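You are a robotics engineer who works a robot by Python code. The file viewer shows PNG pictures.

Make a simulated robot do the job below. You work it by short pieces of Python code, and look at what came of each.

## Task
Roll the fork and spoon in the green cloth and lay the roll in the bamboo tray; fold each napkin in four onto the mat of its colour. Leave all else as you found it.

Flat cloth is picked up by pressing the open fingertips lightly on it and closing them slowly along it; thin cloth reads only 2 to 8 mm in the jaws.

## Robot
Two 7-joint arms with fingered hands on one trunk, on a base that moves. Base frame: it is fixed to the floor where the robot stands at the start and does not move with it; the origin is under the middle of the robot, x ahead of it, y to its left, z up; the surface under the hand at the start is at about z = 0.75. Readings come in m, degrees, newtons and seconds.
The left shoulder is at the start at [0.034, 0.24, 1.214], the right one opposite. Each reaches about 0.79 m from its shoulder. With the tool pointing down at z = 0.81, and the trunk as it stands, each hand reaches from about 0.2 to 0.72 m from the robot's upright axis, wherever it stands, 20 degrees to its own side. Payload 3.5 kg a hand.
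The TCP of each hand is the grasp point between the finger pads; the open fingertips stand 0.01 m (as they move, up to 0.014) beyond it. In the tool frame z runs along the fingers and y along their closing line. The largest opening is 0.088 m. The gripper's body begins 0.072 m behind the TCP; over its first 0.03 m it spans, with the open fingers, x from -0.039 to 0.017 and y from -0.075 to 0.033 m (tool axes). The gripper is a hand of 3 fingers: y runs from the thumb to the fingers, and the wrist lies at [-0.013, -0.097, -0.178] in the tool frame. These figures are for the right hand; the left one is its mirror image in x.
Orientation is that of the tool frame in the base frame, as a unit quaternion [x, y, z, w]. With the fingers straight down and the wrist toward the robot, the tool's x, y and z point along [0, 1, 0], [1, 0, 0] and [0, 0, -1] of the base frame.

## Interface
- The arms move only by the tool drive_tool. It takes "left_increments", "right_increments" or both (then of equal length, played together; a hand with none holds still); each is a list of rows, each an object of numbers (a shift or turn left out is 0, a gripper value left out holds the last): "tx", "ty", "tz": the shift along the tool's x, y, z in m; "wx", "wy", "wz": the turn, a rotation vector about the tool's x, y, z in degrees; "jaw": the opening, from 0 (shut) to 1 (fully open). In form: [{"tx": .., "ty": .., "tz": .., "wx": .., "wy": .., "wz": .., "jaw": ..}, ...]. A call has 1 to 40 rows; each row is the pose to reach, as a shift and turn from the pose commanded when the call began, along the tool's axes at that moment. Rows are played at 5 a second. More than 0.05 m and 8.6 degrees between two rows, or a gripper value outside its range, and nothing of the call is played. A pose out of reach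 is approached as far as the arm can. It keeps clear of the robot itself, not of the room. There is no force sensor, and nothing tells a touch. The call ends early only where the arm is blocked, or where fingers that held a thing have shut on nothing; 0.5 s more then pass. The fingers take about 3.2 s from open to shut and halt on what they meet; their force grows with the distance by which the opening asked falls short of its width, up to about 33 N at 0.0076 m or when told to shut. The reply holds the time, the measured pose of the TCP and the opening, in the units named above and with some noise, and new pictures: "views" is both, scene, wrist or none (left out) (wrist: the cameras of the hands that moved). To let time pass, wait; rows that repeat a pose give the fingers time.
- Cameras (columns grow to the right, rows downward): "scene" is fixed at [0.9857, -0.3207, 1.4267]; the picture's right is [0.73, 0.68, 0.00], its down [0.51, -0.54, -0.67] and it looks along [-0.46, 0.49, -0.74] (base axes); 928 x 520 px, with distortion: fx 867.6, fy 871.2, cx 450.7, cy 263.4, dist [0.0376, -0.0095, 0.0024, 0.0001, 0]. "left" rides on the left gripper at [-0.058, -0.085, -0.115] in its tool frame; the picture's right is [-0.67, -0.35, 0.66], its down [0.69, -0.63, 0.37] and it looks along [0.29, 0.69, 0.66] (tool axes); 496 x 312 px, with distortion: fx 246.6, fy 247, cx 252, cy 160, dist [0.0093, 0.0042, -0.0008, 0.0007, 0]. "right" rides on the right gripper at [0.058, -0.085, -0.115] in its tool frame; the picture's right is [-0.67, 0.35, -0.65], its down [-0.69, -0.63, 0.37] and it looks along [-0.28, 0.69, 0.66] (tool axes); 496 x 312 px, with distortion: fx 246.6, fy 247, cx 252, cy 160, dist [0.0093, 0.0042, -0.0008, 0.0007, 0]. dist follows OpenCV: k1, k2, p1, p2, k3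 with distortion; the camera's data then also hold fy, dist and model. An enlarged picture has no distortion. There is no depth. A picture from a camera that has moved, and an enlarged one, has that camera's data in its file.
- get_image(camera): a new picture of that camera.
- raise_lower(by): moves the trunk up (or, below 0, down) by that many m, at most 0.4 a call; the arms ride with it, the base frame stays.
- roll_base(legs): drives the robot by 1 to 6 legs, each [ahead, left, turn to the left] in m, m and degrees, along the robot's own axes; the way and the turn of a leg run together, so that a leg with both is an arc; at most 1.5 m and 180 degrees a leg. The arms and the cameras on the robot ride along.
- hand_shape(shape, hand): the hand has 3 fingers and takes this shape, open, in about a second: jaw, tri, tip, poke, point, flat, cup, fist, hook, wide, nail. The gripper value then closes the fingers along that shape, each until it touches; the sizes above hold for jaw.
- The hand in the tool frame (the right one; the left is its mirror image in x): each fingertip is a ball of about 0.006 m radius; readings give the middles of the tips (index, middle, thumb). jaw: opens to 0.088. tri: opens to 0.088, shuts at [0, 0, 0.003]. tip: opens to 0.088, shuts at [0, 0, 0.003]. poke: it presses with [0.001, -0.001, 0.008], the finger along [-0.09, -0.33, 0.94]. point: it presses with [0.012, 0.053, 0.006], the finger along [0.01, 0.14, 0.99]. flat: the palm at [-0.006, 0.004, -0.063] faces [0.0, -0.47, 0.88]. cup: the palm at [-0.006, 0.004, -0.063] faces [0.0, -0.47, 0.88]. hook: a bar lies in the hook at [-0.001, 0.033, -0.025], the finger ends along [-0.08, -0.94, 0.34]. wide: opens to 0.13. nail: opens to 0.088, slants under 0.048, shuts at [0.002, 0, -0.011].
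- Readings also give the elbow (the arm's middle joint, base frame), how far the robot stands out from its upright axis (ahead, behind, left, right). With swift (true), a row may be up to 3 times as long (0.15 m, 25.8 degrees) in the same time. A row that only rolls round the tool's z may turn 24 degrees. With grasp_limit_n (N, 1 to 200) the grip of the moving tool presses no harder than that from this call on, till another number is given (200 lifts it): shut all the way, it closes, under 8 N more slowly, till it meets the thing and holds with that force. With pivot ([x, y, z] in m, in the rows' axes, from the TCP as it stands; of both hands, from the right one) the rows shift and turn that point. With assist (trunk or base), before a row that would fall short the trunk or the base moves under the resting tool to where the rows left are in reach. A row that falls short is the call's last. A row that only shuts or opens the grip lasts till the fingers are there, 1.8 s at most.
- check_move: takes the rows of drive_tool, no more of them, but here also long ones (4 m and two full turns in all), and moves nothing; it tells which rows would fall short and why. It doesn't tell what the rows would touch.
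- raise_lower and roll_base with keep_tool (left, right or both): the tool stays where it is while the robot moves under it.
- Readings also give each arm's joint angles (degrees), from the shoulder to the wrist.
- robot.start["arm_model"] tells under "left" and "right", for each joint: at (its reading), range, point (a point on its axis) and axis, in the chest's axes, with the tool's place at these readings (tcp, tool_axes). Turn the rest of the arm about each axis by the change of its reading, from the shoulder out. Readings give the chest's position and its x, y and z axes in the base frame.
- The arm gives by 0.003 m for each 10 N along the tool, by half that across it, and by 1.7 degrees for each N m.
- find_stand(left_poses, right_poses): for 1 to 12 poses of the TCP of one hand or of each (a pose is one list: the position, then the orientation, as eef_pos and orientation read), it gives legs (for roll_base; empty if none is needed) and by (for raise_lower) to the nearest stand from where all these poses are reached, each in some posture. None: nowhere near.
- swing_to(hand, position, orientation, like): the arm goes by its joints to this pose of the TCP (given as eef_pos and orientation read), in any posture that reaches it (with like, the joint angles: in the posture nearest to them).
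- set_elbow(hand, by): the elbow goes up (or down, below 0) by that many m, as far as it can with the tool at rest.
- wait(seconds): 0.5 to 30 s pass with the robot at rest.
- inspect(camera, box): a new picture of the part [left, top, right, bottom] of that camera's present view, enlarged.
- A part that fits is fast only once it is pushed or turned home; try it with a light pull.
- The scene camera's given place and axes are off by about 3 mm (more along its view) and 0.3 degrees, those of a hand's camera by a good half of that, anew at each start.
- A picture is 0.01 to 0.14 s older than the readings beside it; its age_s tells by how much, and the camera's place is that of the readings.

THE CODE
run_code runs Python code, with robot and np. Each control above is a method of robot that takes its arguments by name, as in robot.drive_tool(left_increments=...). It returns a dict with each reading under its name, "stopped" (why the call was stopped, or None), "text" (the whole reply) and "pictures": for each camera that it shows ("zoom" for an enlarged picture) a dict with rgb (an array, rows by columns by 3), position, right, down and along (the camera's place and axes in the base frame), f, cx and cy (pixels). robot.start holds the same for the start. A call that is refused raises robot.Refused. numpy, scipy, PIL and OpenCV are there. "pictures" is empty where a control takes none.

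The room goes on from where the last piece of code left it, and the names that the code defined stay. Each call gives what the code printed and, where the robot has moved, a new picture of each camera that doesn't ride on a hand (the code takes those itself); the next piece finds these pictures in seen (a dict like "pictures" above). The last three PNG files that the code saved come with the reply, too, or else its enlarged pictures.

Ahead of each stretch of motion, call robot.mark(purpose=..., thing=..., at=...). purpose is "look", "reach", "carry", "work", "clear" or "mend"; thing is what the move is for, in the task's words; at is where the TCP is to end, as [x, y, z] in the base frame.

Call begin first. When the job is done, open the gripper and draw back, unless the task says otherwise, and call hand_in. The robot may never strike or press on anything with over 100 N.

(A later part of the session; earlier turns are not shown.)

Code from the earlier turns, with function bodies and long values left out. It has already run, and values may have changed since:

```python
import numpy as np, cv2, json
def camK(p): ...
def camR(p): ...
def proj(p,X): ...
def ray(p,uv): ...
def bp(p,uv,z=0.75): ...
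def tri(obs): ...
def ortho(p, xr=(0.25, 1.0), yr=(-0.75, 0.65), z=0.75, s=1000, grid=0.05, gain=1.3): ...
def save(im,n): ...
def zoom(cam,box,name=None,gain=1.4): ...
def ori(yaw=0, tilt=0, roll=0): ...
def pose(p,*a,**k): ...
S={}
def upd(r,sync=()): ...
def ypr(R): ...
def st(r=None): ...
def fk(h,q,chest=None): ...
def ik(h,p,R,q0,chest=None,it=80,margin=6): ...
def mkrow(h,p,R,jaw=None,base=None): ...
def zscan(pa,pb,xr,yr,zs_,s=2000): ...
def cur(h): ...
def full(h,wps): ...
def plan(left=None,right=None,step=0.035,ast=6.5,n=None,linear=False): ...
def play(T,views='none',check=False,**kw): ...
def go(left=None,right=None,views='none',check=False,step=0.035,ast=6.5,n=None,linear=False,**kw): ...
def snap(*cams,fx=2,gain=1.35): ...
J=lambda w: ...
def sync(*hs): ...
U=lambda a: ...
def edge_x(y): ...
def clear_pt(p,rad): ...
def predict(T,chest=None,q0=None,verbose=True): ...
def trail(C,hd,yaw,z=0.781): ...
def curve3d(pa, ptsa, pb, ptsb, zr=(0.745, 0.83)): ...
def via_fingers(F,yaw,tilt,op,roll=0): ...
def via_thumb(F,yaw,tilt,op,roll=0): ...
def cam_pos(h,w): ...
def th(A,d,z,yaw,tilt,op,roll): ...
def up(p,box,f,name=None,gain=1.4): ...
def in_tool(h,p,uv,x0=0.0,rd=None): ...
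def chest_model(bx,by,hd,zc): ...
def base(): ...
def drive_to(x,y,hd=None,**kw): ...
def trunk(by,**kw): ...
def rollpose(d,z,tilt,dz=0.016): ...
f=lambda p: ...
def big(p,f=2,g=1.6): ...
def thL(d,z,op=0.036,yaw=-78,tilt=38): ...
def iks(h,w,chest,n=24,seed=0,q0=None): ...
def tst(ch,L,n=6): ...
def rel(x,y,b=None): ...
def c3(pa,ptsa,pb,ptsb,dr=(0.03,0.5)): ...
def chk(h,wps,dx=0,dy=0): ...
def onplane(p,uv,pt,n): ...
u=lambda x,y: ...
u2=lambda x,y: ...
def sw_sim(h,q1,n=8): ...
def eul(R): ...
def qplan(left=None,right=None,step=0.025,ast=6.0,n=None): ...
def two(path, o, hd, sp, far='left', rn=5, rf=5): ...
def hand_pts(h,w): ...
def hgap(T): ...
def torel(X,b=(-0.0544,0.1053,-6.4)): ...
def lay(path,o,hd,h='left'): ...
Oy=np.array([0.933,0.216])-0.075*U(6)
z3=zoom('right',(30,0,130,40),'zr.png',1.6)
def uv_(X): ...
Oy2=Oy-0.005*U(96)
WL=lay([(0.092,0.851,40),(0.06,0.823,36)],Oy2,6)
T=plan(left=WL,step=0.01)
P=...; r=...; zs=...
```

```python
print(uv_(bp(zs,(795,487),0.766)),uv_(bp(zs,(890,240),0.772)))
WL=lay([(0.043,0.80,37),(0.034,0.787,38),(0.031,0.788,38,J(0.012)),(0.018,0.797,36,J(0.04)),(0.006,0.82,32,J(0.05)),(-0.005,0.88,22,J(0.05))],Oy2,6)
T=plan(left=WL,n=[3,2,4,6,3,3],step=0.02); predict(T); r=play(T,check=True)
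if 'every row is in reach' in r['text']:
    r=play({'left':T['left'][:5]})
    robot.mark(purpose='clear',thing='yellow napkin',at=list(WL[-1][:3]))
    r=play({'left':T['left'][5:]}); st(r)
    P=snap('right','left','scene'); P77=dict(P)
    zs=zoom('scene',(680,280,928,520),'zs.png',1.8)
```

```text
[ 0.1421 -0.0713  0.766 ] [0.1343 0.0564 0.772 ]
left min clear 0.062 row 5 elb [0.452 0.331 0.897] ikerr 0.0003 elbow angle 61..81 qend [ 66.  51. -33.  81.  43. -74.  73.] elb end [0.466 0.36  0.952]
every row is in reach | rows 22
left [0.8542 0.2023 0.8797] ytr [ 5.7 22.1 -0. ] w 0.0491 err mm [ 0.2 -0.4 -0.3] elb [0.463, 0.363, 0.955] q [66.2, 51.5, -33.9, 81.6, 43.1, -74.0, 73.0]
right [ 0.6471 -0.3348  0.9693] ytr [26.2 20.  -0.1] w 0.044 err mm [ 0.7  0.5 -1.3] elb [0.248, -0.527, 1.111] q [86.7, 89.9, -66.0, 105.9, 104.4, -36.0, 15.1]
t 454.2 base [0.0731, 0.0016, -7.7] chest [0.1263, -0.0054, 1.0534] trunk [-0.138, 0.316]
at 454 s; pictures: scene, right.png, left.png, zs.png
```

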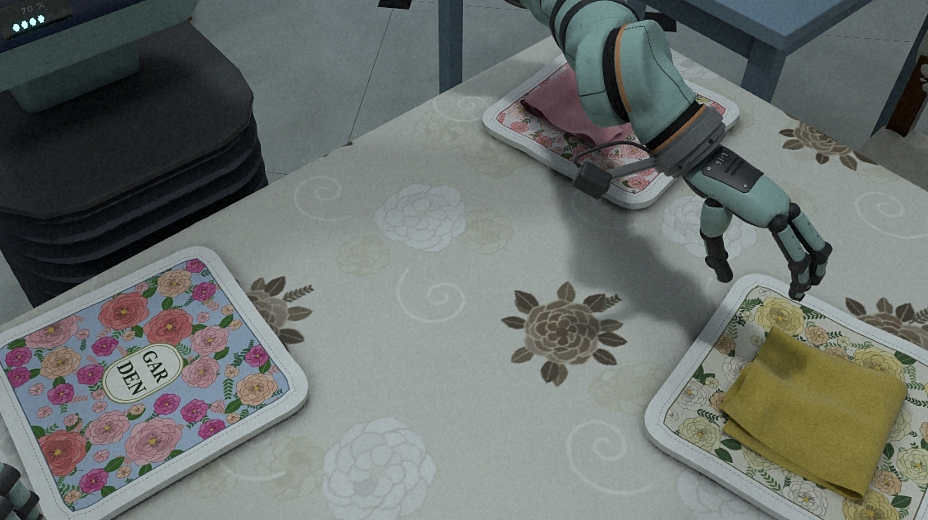

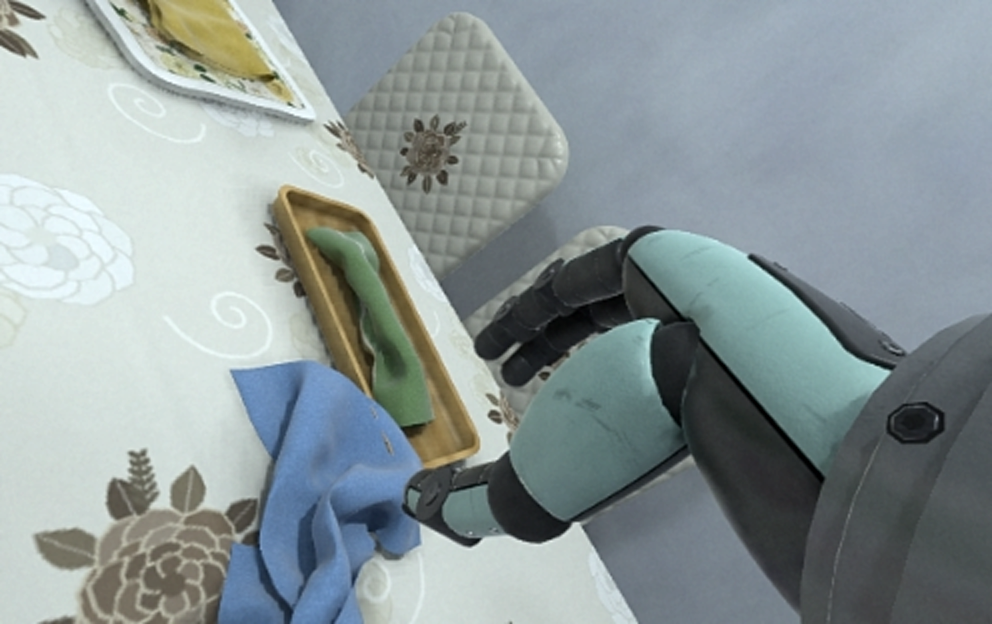

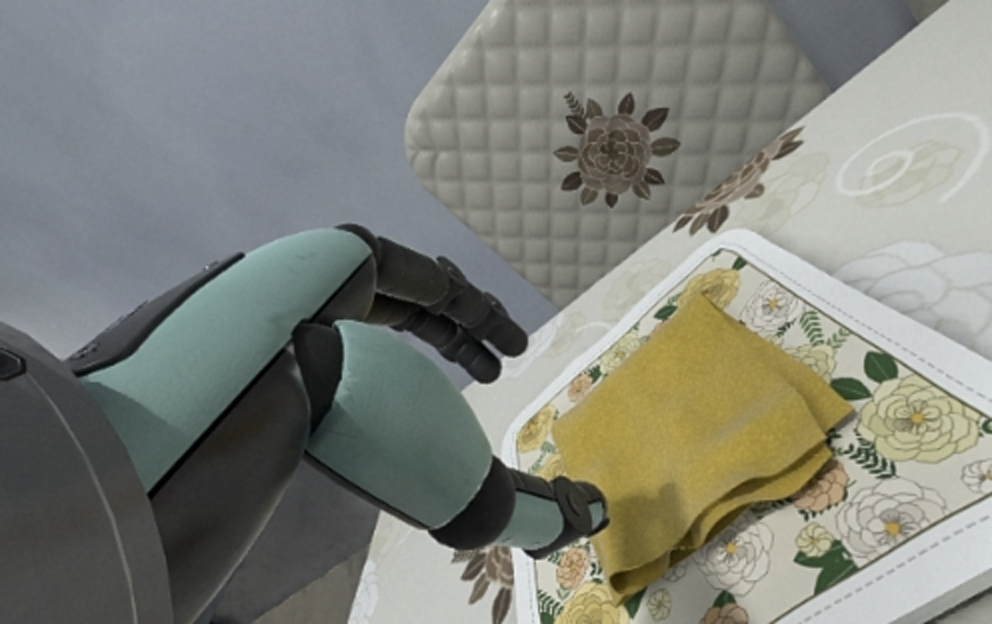

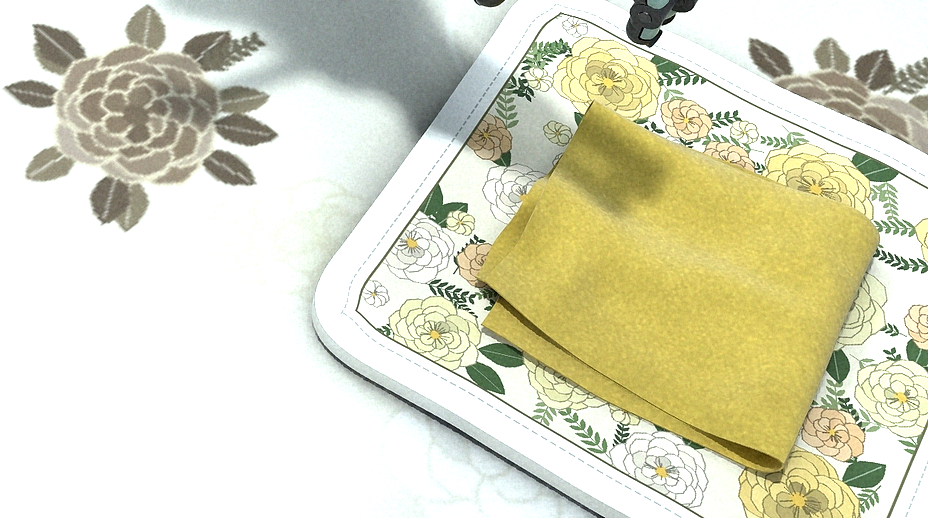

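```python
z1=zoom('right',(90,170,250,312),'zr.png',1.5)
names=[k for k in globals() if k.startswith('P') and k[1:].isdigit()]
best=[]
for k in names:
    for c in ('left','right'):
        p=globals()[k].get(c)
        if p is None: continue
        X=np.array([[0.66,-0.25,0.76],[0.85,-0.3,0.76],[0.66,-0.6,0.76],[0.78,-0.6,0.76],[0.72,-0.42,0.77]]); q=proj(p,X)
        ok=np.sum((q[:,0]>0)&(q[:,0]<496)&(q[:,1]>0)&(q[:,1]<312))
        d=np.linalg.norm(np.array(p['position'])-X[4]); el=np.degrees(np.arcsin((p['position'][2]-0.77)/d))
        if ok>=4: best.append((round(d,2),round(el),k,c,int(ok),q[4].round(0).tolist(),np.round(p['position'],2).tolist()))
for b in sorted(best)[:25]: print(b)
```

```text
(np.float64(0.33), 58, 'P27', 'right', 4, [238.0, 207.0], [0.58, -0.31, 1.05])
(np.float64(0.43), 8, 'P30', 'left', 4, [396.0, 33.0], [0.52, -0.05, 0.83])
(np.float64(0.44), 6, 'P29', 'left', 5, [300.0, 115.0], [0.62, 0.0, 0.82])
(np.float64(0.47), 5, 'P28', 'left', 5, [303.0, 107.0], [0.62, 0.04, 0.81])
(np.float64(0.56), 42, 'P37', 'left', 5, [259.0, 173.0], [0.56, -0.04, 1.14])
(np.float64(0.57), 24, 'P1', 'right', 5, [354.0, 190.0], [0.36, -0.05, 1.0])
(np.float64(0.58), 23, 'P0', 'right', 5, [351.0, 173.0], [0.29, -0.1, 1.0])
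(np.float64(0.59), 6, 'P14', 'right', 4, [394.0, 282.0], [0.4, 0.07, 0.83])
(np.float64(0.59), 8, 'P16', 'right', 4, [406.0, 272.0], [0.4, 0.07, 0.85])
(np.float64(0.59), 11, 'P15', 'right', 4, [395.0, 282.0], [0.41, 0.07, 0.88])
(np.float64(0.6), 21, 'P20', 'right', 4, [442.0, 281.0], [0.51, 0.1, 0.98])
(np.float64(0.62), 14, 'P9', 'left', 5, [155.0, 71.0], [0.67, 0.18, 0.92])
(np.float64(0.63), 36, 'P33', 'left', 5, [319.0, 86.0], [0.55, 0.06, 1.14])
(np.float64(0.65), 35, 'P34', 'left', 5, [323.0, 212.0], [0.62, 0.1, 1.15])
(np.float64(0.65), 35, 'P35', 'left', 5, [323.0, 212.0], [0.62, 0.1, 1.15])
(np.float64(0.65), 35, 'P36', 'left', 5, [323.0, 212.0], [0.62, 0.1, 1.15])
(np.float64(0.66), 9, 'P8', 'right', 5, [456.0, 230.0], [0.49, 0.19, 0.88])
(np.float64(0.66), 11, 'P7', 'right', 4, [471.0, 294.0], [0.48, 0.18, 0.89])
(np.float64(0.66), 12, 'P17', 'right', 5, [432.0, 213.0], [0.34, 0.11, 0.9])
(np.float64(0.68), 8, 'P19', 'right', 5, [408.0, 207.0], [0.34, 0.14, 0.86])
(np.float64(0.69), 9, 'P18', 'right', 5, [441.0, 189.0], [0.34, 0.15, 0.87])
(np.float64(0.71), 15, 'P56', 'left', 4, [266.0, 57.0], [0.26, 0.08, 0.96])
(np.float64(0.72), 16, 'P68', 'left', 5, [95.0, 176.0], [0.25, 0.09, 0.97])
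(np.float64(0.72), 30, 'P56', 'right', 5, [123.0, 196.0], [0.47, 0.16, 1.13])
(np.float64(0.72), 30, 'P57', 'right', 5, [123.0, 196.0], [0.47, 0.16, 1.13])
at 454 s; pictures: zr.png
```

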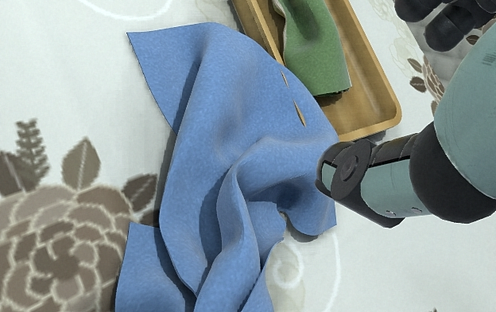

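```python
robot.mark(purpose='reach',thing='blue napkin',at=[0.76,-0.16,0.86])
r=drive_to(0.055,-0.17,-8); st(r)
P=snap('right','left'); P78=dict(P); save(big(P['right'],2,1.4),'right0.png')
WL=[(0.775,-0.135,0.86,-62,22,0,J(0.05))]
WR=[(0.60,-0.44,0.93,38,14,0,J(0.05))]
T=qplan(left=WL,right=WR,step=0.02,ast=5); predict(T); r=play(T,check=True)
if 'every row is in reach' in r['text']:
    r=play(T); st(r)
    P=snap('right','left'); P79=dict(P)
```

```text
left [0.8358 0.022  0.8802] ytr [ 5.4 22.1  0. ] w 0.0491 err mm [0. 0. 0.] elb [0.445, 0.186, 0.955] q [66.2, 51.5, -33.9, 81.6, 43.1, -73.9, 73.1]
right [ 0.626  -0.5141  0.969 ] ytr [26.  20.1  0. ] w 0.044 err mm [0. 0. 0.] elb [0.226, -0.703, 1.111] q [86.7, 89.9, -66.0, 105.9, 104.4, -36.0, 15.0]
t 456.1 base [0.0565, -0.1713, -8.3] chest [0.1068, -0.1822, 1.0534] trunk [-0.138, 0.316]
left min clear 0.139 row 0 elb [0.446 0.188 0.955] ikerr 0.0001 elbow angle 68..84 qend [ 71.  46. -38.  68. 111. -55. -23.] elb end [0.465 0.152 0.959]
right min clear 0.274 row 13 elb [ 0.262 -0.695  1.096] ikerr 0.0001 elbow angle 106..110 qend [ 87.  83. -68. 110. 105. -41.  14.] elb end [ 0.262 -0.695  1.096]
every row is in reach | rows 14
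left [ 0.7745 -0.134   0.8603] ytr [-62.   22.2   0. ] w 0.0491 err mm [-0.5  1.   0.3] elb [0.461, 0.154, 0.956] q [70.4, 45.8, -36.4, 68.7, 109.6, -56.2, -21.9]
right [ 0.6    -0.4382  0.9303] ytr [37.9 13.8 -0. ] w 0.0484 err mm [0.  1.8 0.3] elb [0.258, -0.693, 1.0969] q [87.1, 83.0, -67.1, 110.7, 104.7, -41.5, 14.3]
t 459.5 base [0.0565, -0.1712, -8.3] chest [0.107, -0.1807, 1.0535] trunk [-0.138, 0.316]
at 459 s; pictures: scene, right0.png, right.png, left.png
```

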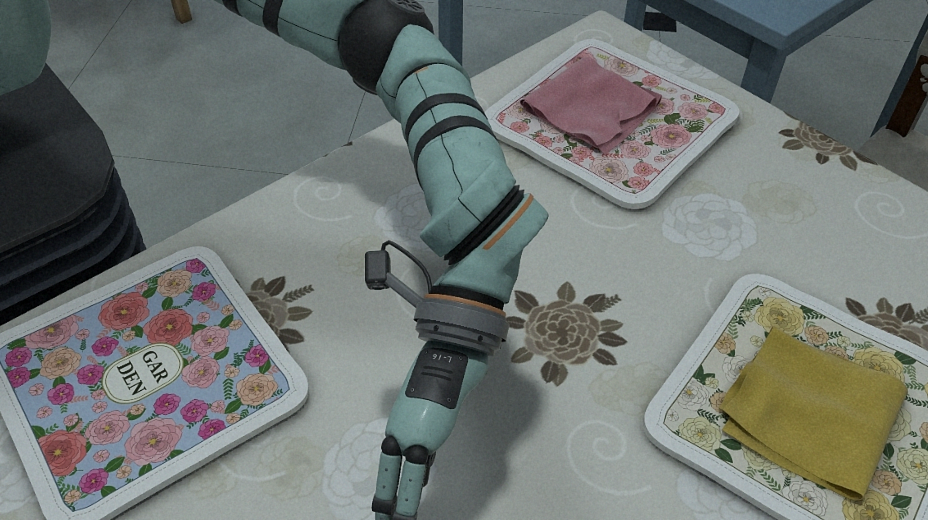

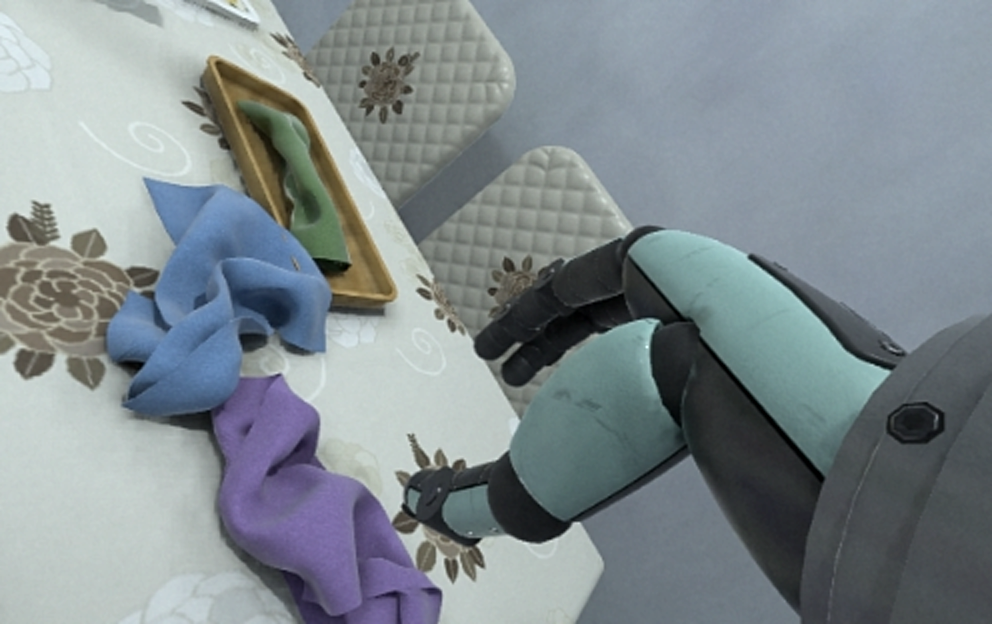

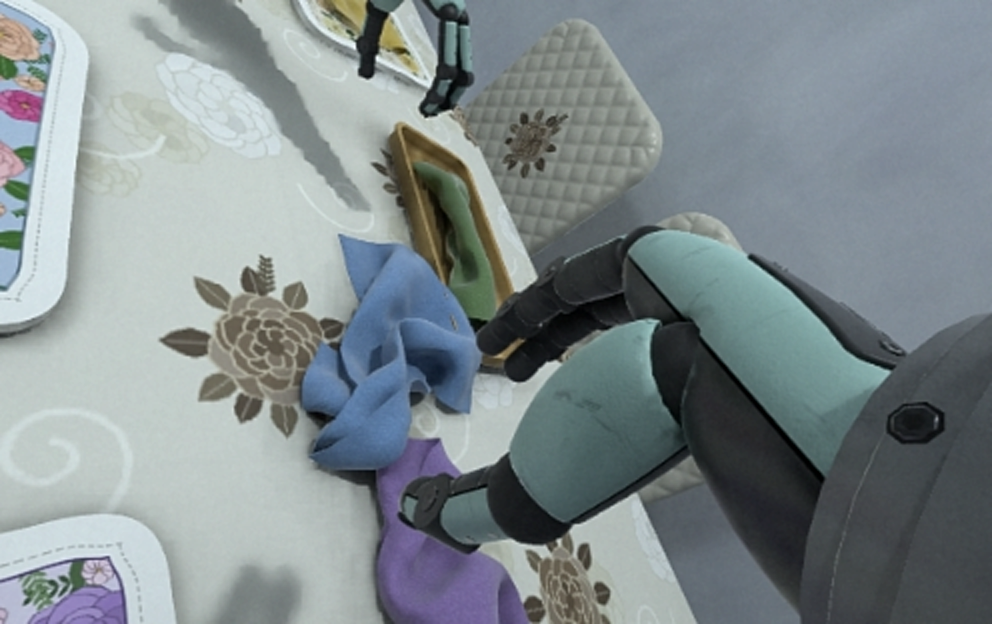

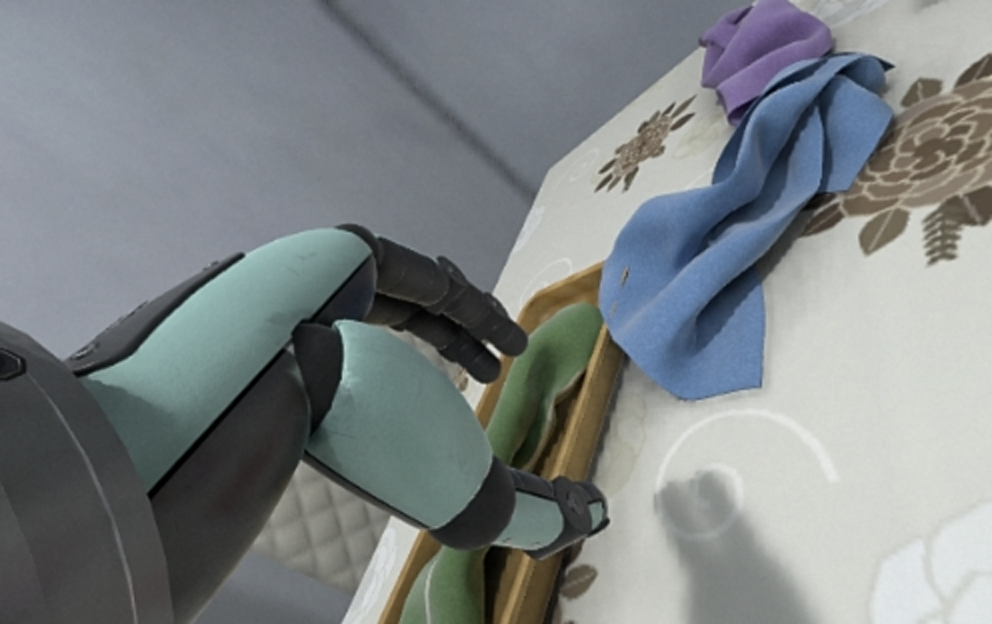

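```python
import inspect as _i
P80=snap('right','left','scene')
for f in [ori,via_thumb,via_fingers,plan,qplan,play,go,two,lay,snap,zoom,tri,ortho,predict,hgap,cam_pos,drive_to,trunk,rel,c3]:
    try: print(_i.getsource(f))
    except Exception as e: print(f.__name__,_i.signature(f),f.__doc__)
```

```text
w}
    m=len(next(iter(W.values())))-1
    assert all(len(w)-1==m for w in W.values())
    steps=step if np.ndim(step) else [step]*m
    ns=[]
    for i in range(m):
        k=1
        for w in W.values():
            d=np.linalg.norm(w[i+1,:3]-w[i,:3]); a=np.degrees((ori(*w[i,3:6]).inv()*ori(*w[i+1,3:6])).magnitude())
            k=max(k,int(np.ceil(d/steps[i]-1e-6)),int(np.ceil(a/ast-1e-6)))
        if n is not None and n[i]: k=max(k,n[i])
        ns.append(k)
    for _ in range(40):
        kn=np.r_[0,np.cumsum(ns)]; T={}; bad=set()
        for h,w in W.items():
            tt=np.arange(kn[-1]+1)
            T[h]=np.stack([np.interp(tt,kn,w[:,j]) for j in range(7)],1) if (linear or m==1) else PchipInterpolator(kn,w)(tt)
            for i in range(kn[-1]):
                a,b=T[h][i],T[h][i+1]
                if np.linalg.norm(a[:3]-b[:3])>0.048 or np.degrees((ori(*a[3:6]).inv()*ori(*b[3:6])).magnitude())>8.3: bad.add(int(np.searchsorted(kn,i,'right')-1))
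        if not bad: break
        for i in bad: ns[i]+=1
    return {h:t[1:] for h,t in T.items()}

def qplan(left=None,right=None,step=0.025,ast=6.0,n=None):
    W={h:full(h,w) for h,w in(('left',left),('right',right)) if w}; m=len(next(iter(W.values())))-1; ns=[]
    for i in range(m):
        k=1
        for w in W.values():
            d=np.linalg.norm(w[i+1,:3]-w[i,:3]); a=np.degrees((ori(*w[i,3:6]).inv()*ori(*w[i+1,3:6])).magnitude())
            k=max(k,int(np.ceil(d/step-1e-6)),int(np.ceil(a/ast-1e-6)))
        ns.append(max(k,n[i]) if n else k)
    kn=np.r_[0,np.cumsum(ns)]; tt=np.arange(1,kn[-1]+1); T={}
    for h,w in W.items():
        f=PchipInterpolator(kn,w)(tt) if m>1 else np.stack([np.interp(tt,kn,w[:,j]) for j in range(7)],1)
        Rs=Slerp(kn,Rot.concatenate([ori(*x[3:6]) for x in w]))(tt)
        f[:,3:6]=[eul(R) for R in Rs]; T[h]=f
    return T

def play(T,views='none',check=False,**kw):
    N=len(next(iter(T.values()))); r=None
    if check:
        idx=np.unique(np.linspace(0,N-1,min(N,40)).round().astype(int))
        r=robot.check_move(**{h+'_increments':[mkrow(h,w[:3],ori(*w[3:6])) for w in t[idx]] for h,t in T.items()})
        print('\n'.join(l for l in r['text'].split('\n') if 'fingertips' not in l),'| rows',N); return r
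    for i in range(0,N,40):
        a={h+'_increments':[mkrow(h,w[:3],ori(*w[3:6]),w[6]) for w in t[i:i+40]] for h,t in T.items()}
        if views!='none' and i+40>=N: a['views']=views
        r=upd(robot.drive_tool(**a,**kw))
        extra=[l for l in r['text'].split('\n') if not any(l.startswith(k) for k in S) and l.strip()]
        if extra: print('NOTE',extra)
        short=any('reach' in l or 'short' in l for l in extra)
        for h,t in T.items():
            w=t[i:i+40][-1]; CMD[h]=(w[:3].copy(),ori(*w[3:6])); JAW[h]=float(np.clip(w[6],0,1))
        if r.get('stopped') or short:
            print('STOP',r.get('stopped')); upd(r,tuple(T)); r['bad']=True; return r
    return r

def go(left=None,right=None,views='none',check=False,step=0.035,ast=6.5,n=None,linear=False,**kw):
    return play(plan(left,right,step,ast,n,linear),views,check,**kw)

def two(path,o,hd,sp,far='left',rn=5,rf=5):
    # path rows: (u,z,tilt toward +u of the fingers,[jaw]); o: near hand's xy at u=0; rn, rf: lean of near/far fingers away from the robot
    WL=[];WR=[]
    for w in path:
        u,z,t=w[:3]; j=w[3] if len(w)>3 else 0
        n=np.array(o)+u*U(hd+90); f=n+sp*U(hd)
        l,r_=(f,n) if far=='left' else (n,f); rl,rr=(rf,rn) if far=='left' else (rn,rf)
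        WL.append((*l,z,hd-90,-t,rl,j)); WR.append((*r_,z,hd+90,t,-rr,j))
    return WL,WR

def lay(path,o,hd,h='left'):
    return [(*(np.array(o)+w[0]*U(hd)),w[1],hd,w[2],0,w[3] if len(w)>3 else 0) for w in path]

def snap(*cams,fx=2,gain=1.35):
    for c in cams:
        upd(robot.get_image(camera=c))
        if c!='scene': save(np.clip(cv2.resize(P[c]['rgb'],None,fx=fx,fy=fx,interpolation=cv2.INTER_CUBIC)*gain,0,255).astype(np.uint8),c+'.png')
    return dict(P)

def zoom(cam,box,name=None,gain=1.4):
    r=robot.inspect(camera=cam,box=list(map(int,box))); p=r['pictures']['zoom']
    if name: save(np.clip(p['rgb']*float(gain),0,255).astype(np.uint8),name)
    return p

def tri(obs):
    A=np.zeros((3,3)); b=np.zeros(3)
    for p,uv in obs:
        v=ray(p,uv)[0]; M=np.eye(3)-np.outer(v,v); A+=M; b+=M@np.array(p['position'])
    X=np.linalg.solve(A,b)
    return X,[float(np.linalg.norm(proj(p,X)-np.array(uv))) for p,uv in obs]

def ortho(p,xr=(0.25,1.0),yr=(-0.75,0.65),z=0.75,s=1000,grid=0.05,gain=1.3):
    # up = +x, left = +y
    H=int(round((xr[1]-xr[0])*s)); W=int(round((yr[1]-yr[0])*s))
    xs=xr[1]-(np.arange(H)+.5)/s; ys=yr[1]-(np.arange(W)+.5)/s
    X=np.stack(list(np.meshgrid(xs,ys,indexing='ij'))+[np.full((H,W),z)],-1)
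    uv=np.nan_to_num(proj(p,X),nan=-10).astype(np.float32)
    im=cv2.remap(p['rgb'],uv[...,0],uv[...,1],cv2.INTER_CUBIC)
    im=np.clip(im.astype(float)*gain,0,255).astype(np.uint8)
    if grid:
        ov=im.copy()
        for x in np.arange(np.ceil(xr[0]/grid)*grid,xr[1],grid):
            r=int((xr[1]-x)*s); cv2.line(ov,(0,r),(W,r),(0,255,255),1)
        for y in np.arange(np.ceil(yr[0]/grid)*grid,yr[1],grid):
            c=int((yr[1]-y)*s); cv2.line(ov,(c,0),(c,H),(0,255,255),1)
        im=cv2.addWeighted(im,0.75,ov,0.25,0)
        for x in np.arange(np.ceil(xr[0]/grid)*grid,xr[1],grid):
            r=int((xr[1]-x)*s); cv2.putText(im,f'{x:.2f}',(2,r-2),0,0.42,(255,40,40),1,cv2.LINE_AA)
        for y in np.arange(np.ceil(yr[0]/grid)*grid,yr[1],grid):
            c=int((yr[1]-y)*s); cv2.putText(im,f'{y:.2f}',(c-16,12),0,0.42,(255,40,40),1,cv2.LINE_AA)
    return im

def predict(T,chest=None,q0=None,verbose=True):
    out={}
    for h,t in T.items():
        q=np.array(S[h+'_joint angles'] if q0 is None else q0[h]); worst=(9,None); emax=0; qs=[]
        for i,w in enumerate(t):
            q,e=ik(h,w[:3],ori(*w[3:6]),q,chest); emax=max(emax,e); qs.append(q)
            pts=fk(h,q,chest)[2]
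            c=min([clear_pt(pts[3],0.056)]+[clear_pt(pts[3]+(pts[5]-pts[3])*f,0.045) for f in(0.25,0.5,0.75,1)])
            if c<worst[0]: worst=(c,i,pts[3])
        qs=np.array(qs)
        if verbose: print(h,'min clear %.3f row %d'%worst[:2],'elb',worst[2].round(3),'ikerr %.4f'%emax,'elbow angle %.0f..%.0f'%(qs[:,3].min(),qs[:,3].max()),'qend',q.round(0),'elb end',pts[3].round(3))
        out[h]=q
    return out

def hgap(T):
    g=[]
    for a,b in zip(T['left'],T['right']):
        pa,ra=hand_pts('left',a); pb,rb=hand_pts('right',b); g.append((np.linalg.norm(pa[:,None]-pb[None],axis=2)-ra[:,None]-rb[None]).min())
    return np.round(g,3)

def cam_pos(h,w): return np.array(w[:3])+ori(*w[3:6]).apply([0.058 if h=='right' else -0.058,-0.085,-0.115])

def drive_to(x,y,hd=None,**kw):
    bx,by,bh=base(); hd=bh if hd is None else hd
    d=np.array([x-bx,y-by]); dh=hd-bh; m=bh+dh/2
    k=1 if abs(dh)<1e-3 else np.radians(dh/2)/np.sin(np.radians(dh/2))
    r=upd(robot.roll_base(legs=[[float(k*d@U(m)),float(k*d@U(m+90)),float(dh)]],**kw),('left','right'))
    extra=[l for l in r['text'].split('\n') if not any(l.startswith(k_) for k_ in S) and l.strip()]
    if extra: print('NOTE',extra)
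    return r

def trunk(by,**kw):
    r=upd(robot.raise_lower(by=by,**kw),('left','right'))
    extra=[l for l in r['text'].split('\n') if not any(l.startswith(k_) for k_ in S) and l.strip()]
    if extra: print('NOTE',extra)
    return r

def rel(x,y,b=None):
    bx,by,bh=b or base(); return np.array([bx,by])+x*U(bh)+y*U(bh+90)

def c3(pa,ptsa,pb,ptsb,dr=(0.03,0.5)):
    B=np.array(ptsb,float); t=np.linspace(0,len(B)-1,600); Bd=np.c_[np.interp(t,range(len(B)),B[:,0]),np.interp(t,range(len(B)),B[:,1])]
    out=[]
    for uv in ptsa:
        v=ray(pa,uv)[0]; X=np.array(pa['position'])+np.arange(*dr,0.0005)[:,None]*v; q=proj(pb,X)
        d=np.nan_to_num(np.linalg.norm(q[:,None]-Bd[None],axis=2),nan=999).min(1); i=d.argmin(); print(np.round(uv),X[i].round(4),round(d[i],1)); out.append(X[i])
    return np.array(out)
at 459 s; pictures: right.png, left.png
```

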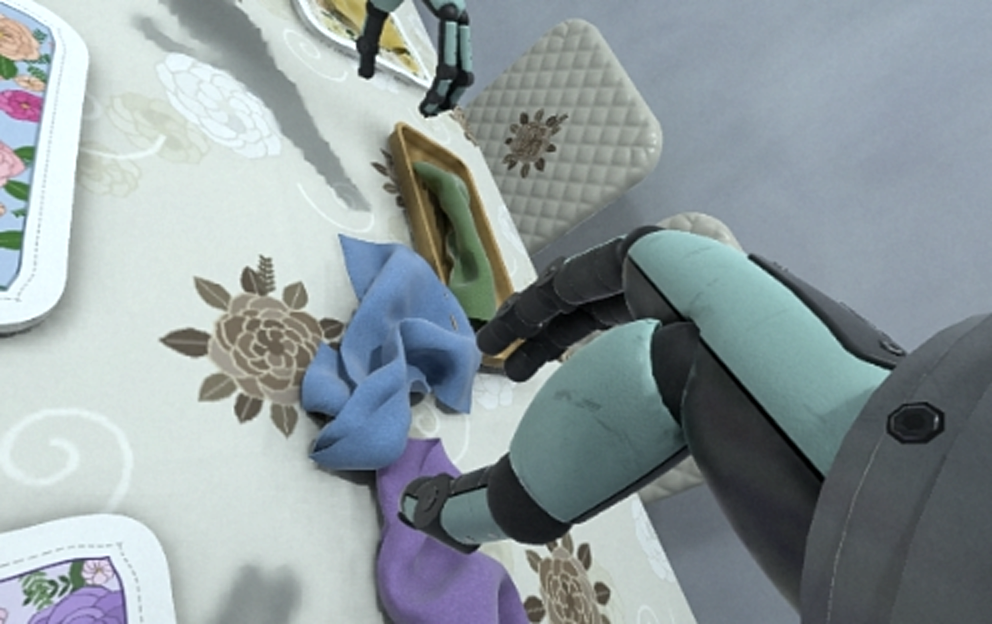

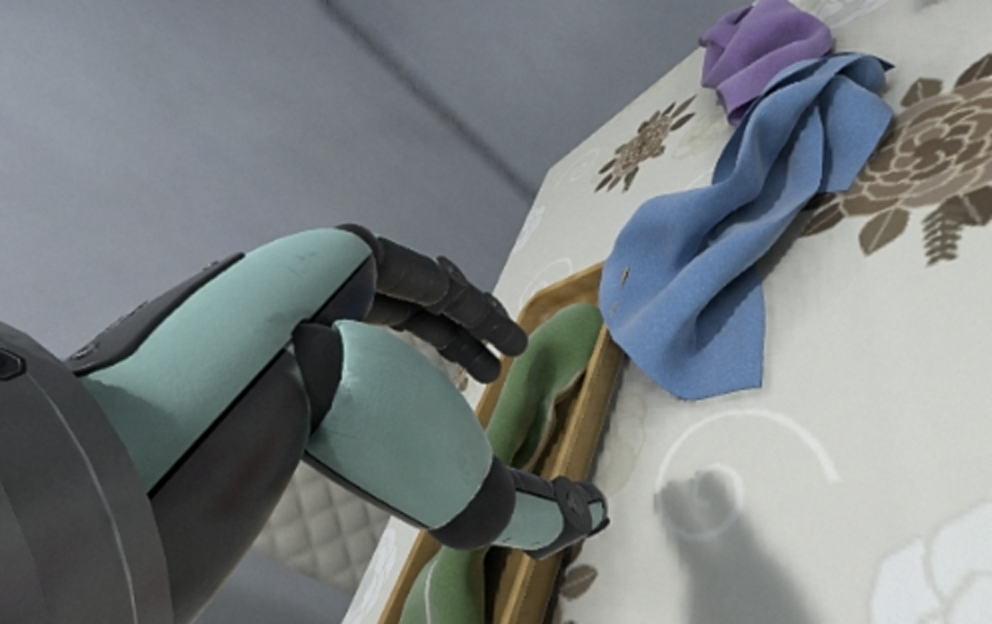

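```python
Z1=zoom('right',(130,170,250,250),'z1.png')
Z2=zoom('left',(360,10,470,110),'z2.png')
save(np.clip(cv2.resize(P['scene']['rgb'],None,fx=1.5,fy=1.5,interpolation=cv2.INTER_CUBIC)*1.2,0,255).astype(np.uint8),'sc.png')
print(Z1['rgb'].shape,Z2['rgb'].shape)
```

```text
(312, 496, 3) (312, 496, 3)
at 459 s; pictures: z1.png, z2.png, sc.png
```

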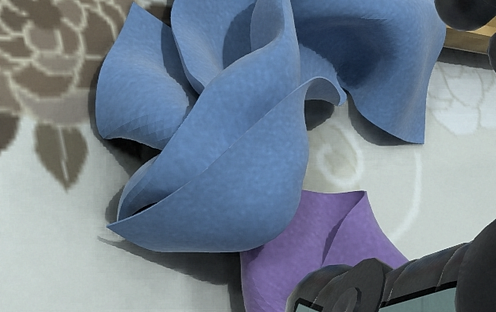

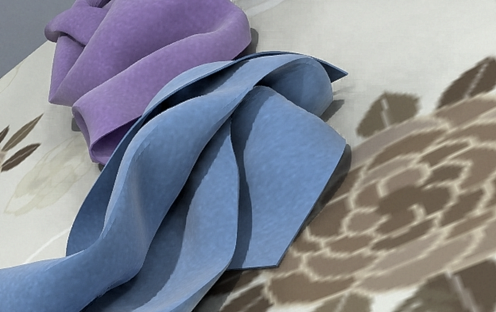

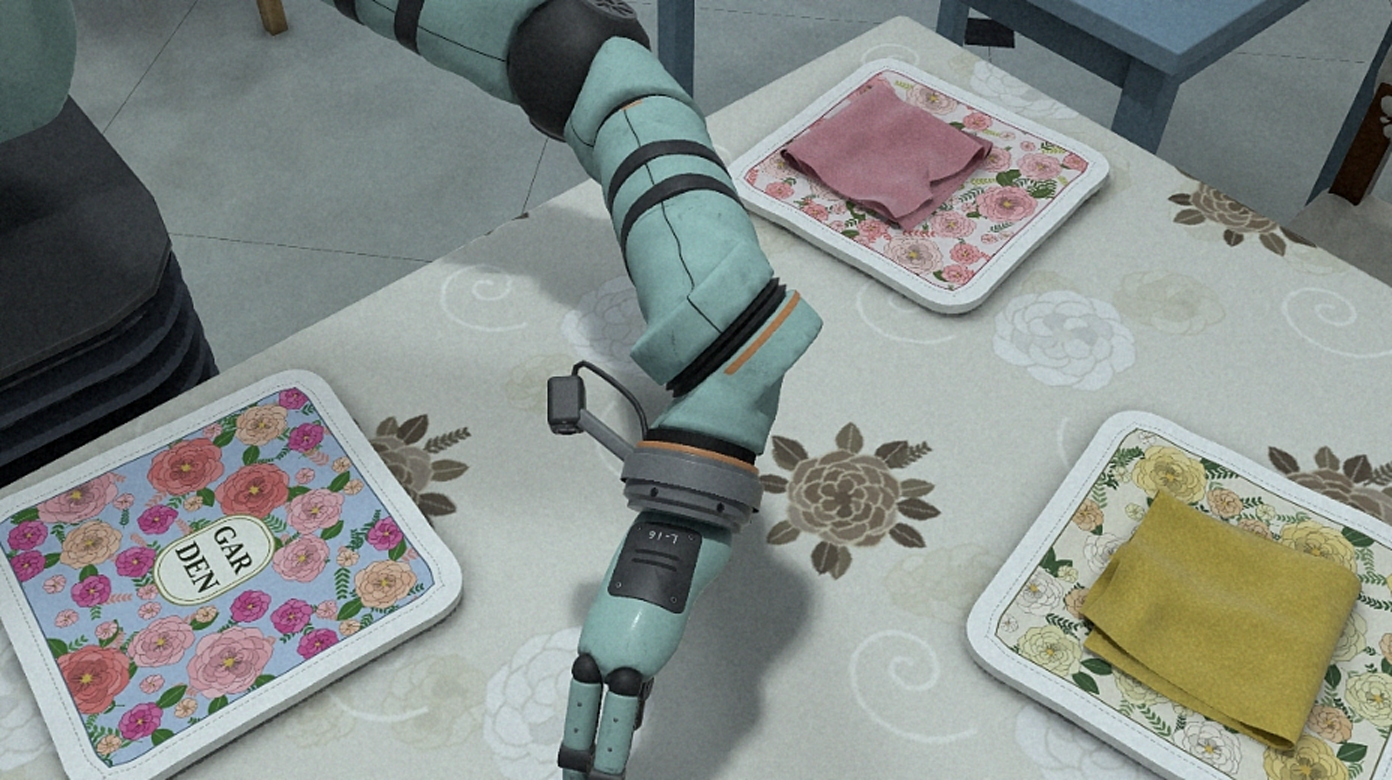

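```python
print(tri([(Z1,(106,227)),(Z2,(348,74))]))
print(tri([(Z1,(134,3)),(Z2,(278,267))]))
print(tri([(Z1,(103,139)),(Z2,(346,140))]))
Z3=zoom('right',(148,200,200,240),'z1.png')
Z4=zoom('left',(400,18,452,56),'z2.png')
save(big(Z3['rgb'],2) if False else np.clip(cv2.resize(Z3['rgb'],None,fx=2,fy=2,interpolation=cv2.INTER_CUBIC)*1.5,0,255).astype(np.uint8),'z1.png')
save(np.clip(cv2.resize(Z4['rgb'],None,fx=2,fy=2,interpolation=cv2.INTER_CUBIC)*1.5,0,255).astype(np.uint8),'z2.png')
print(P['right']['position'],P['left']['position'])
```

```text
(array([ 0.6596, -0.3972,  0.7536]), [2.7457929917241173, 2.688443008480213])
(array([ 0.7012, -0.3167,  0.7484]), [0.9372069456246599, 1.1587097371350652])
(array([ 0.6705, -0.367 ,  0.7484]), [1.136998222293525, 1.2324807085906548])
[ 0.4771 -0.4603  1.0215] [ 0.6662 -0.0525  0.9347]
at 459 s; pictures: z1.png, z2.png
```

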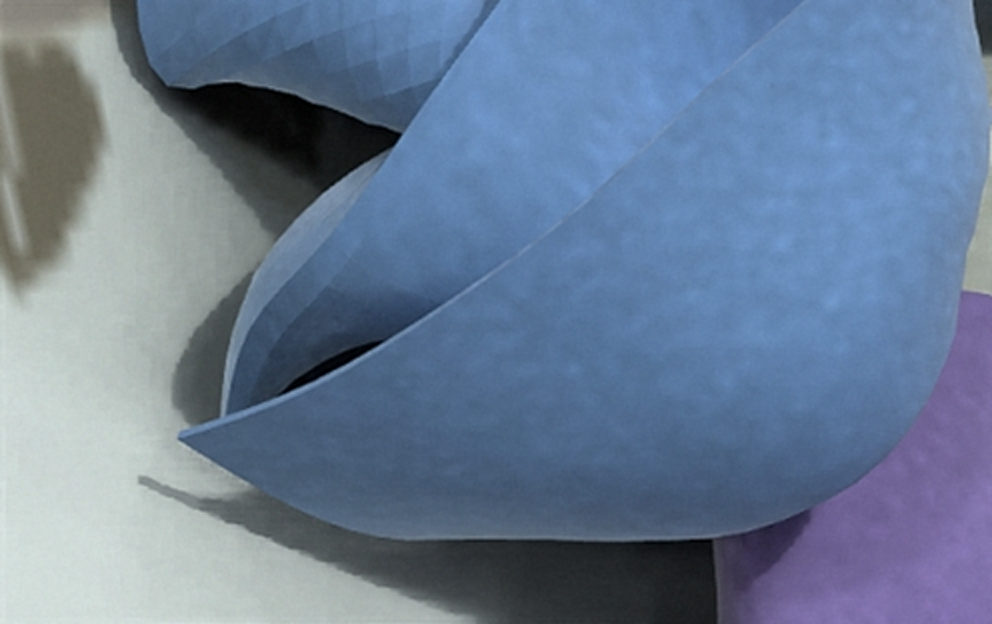

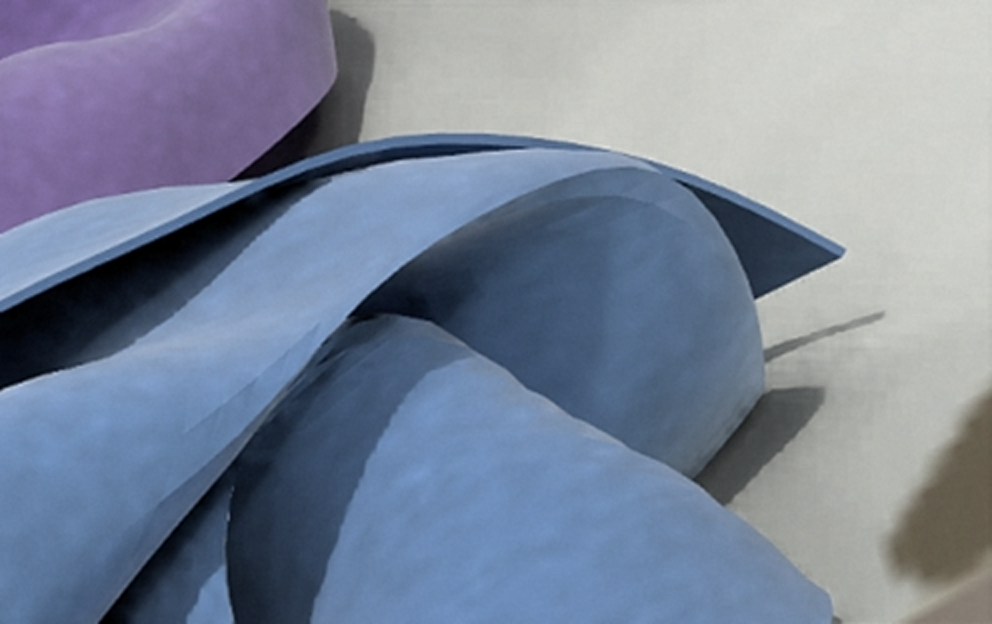

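```python
h=lambda L:[(a/2,b/2) for a,b in L]
print('tip',tri([(Z3,(90,218)),(Z4,(422.5,126))]))
print('shadow',tri([(Z3,(70,240)),(Z4,(442,157))]))
print('top edge'); e1=c3(Z3,h([(180,436),(230,416),(300,388),(380,345),(480,280),(580,208),(700,95),(800,5)]),Z4,h([(845,252),(750,203),(660,165),(560,141),(450,134),(380,143),(300,168),(240,188),(120,245),(0,305)]))
print('fold edge'); e2=c3(Z3,h([(222,410),(226,360),(250,280),(300,210),(385,150)]),Z4,h([(640,165),(700,195),(745,270),(763,350),(762,395),(700,472)]))
for uv in [(260,485),(330,525),(400,540),(550,540),(720,538)]:
    print(uv,[bp(Z3,np.array(uv)/2,z).round(3) for z in(0.75,0.756)])
a=ortho(P['right'],(0.6,0.9),(-0.66,-0.16),0.757,2000,0.02); save(a,'o1.png')
```

```text
tip (array([ 0.6596, -0.3969,  0.7538]), [4.741817530435181, 6.088707082303628])
shadow (array([ 0.6596, -0.398 ,  0.7474]), [4.656320338541792, 5.983807254692513])
top edge
[ 90. 218.] [ 0.6593 -0.3967  0.7532] 11.7
[115. 208.] [ 0.6613 -0.397   0.757 ] 0.2
[150. 194.] [ 0.6636 -0.3976  0.7628] 1.2
[190. 172.] [ 0.6669 -0.3973  0.7691] 0.6
[240. 140.] [ 0.6717 -0.396   0.7764] 0.7
[290. 104.] [ 0.6774 -0.3939  0.783 ] 1.2
[350.  48.] [ 0.6872 -0.3886  0.789 ] 1.1
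[400.   2.] [ 0.6963 -0.384   0.7933] 0.3
fold edge
[111. 205.] [ 0.6668 -0.3943  0.7484] 12.6
[113. 180.] [ 0.6672 -0.3909  0.7502] 9.7
[125. 140.] [ 0.6663 -0.3869  0.7575] 0.2
[150. 105.] [ 0.6649 -0.3852  0.7678] 1.3
[192.  75.] [ 0.6677 -0.3842  0.776 ] 11.7
(260, 485) [array([ 0.667, -0.401,  0.75 ]), array([ 0.663, -0.403,  0.756])]
(330, 525) [array([ 0.672, -0.406,  0.75 ]), array([ 0.667, -0.407,  0.756])]
(400, 540) [array([ 0.677, -0.408,  0.75 ]), array([ 0.673, -0.41 ,  0.756])]
(550, 540) [array([ 0.691, -0.412,  0.75 ]), array([ 0.686, -0.413,  0.756])]
(720, 538) [array([ 0.707, -0.416,  0.75 ]), array([ 0.702, -0.417,  0.756])]
at 459 s; pictures: o1.png
```

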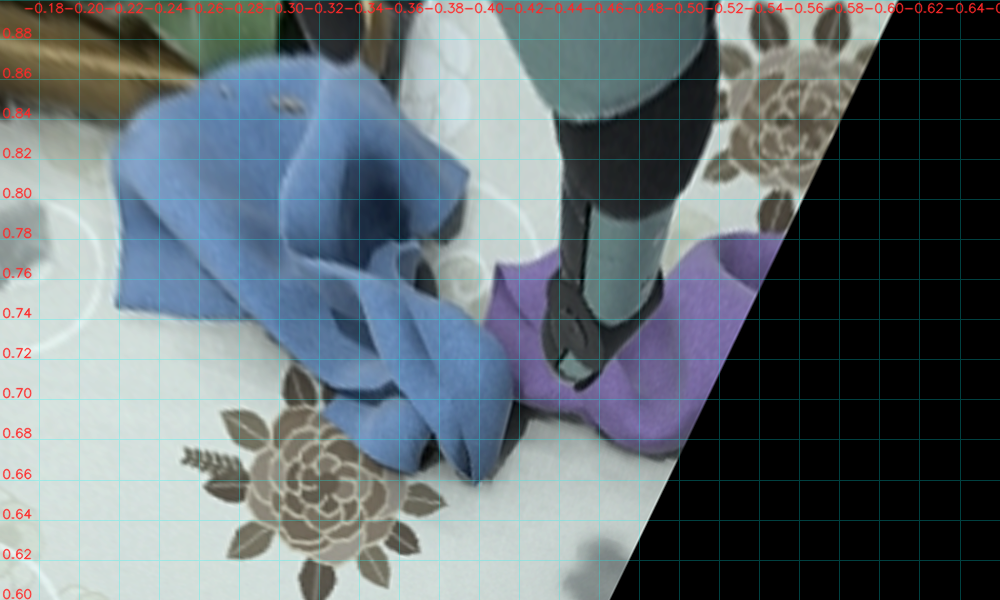

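```python
Z5=zoom('right',(196,176,248,216))
save(np.clip(cv2.resize(Z5['rgb'],None,fx=2,fy=2,interpolation=cv2.INTER_CUBIC)*1.6,0,255).astype(np.uint8),'z1.png')
save(np.clip(cv2.resize(P78['right']['rgb'],None,fx=2,fy=2,interpolation=cv2.INTER_CUBIC)*1.35,0,255).astype(np.uint8),'z2.png')
Z6=zoom('left',(290,80,400,210))
save(np.clip(cv2.resize(Z6['rgb'],None,fx=2,fy=2,interpolation=cv2.INTER_CUBIC)*1.6,0,255).astype(np.uint8),'z3.png')
print(P78['right']['position'],P78['left']['position'])
```

```text
[ 0.493  -0.5144  1.0476] [ 0.7199 -0.0467  0.9548]
at 459 s; pictures: z1.png, z2.png, z3.png
```

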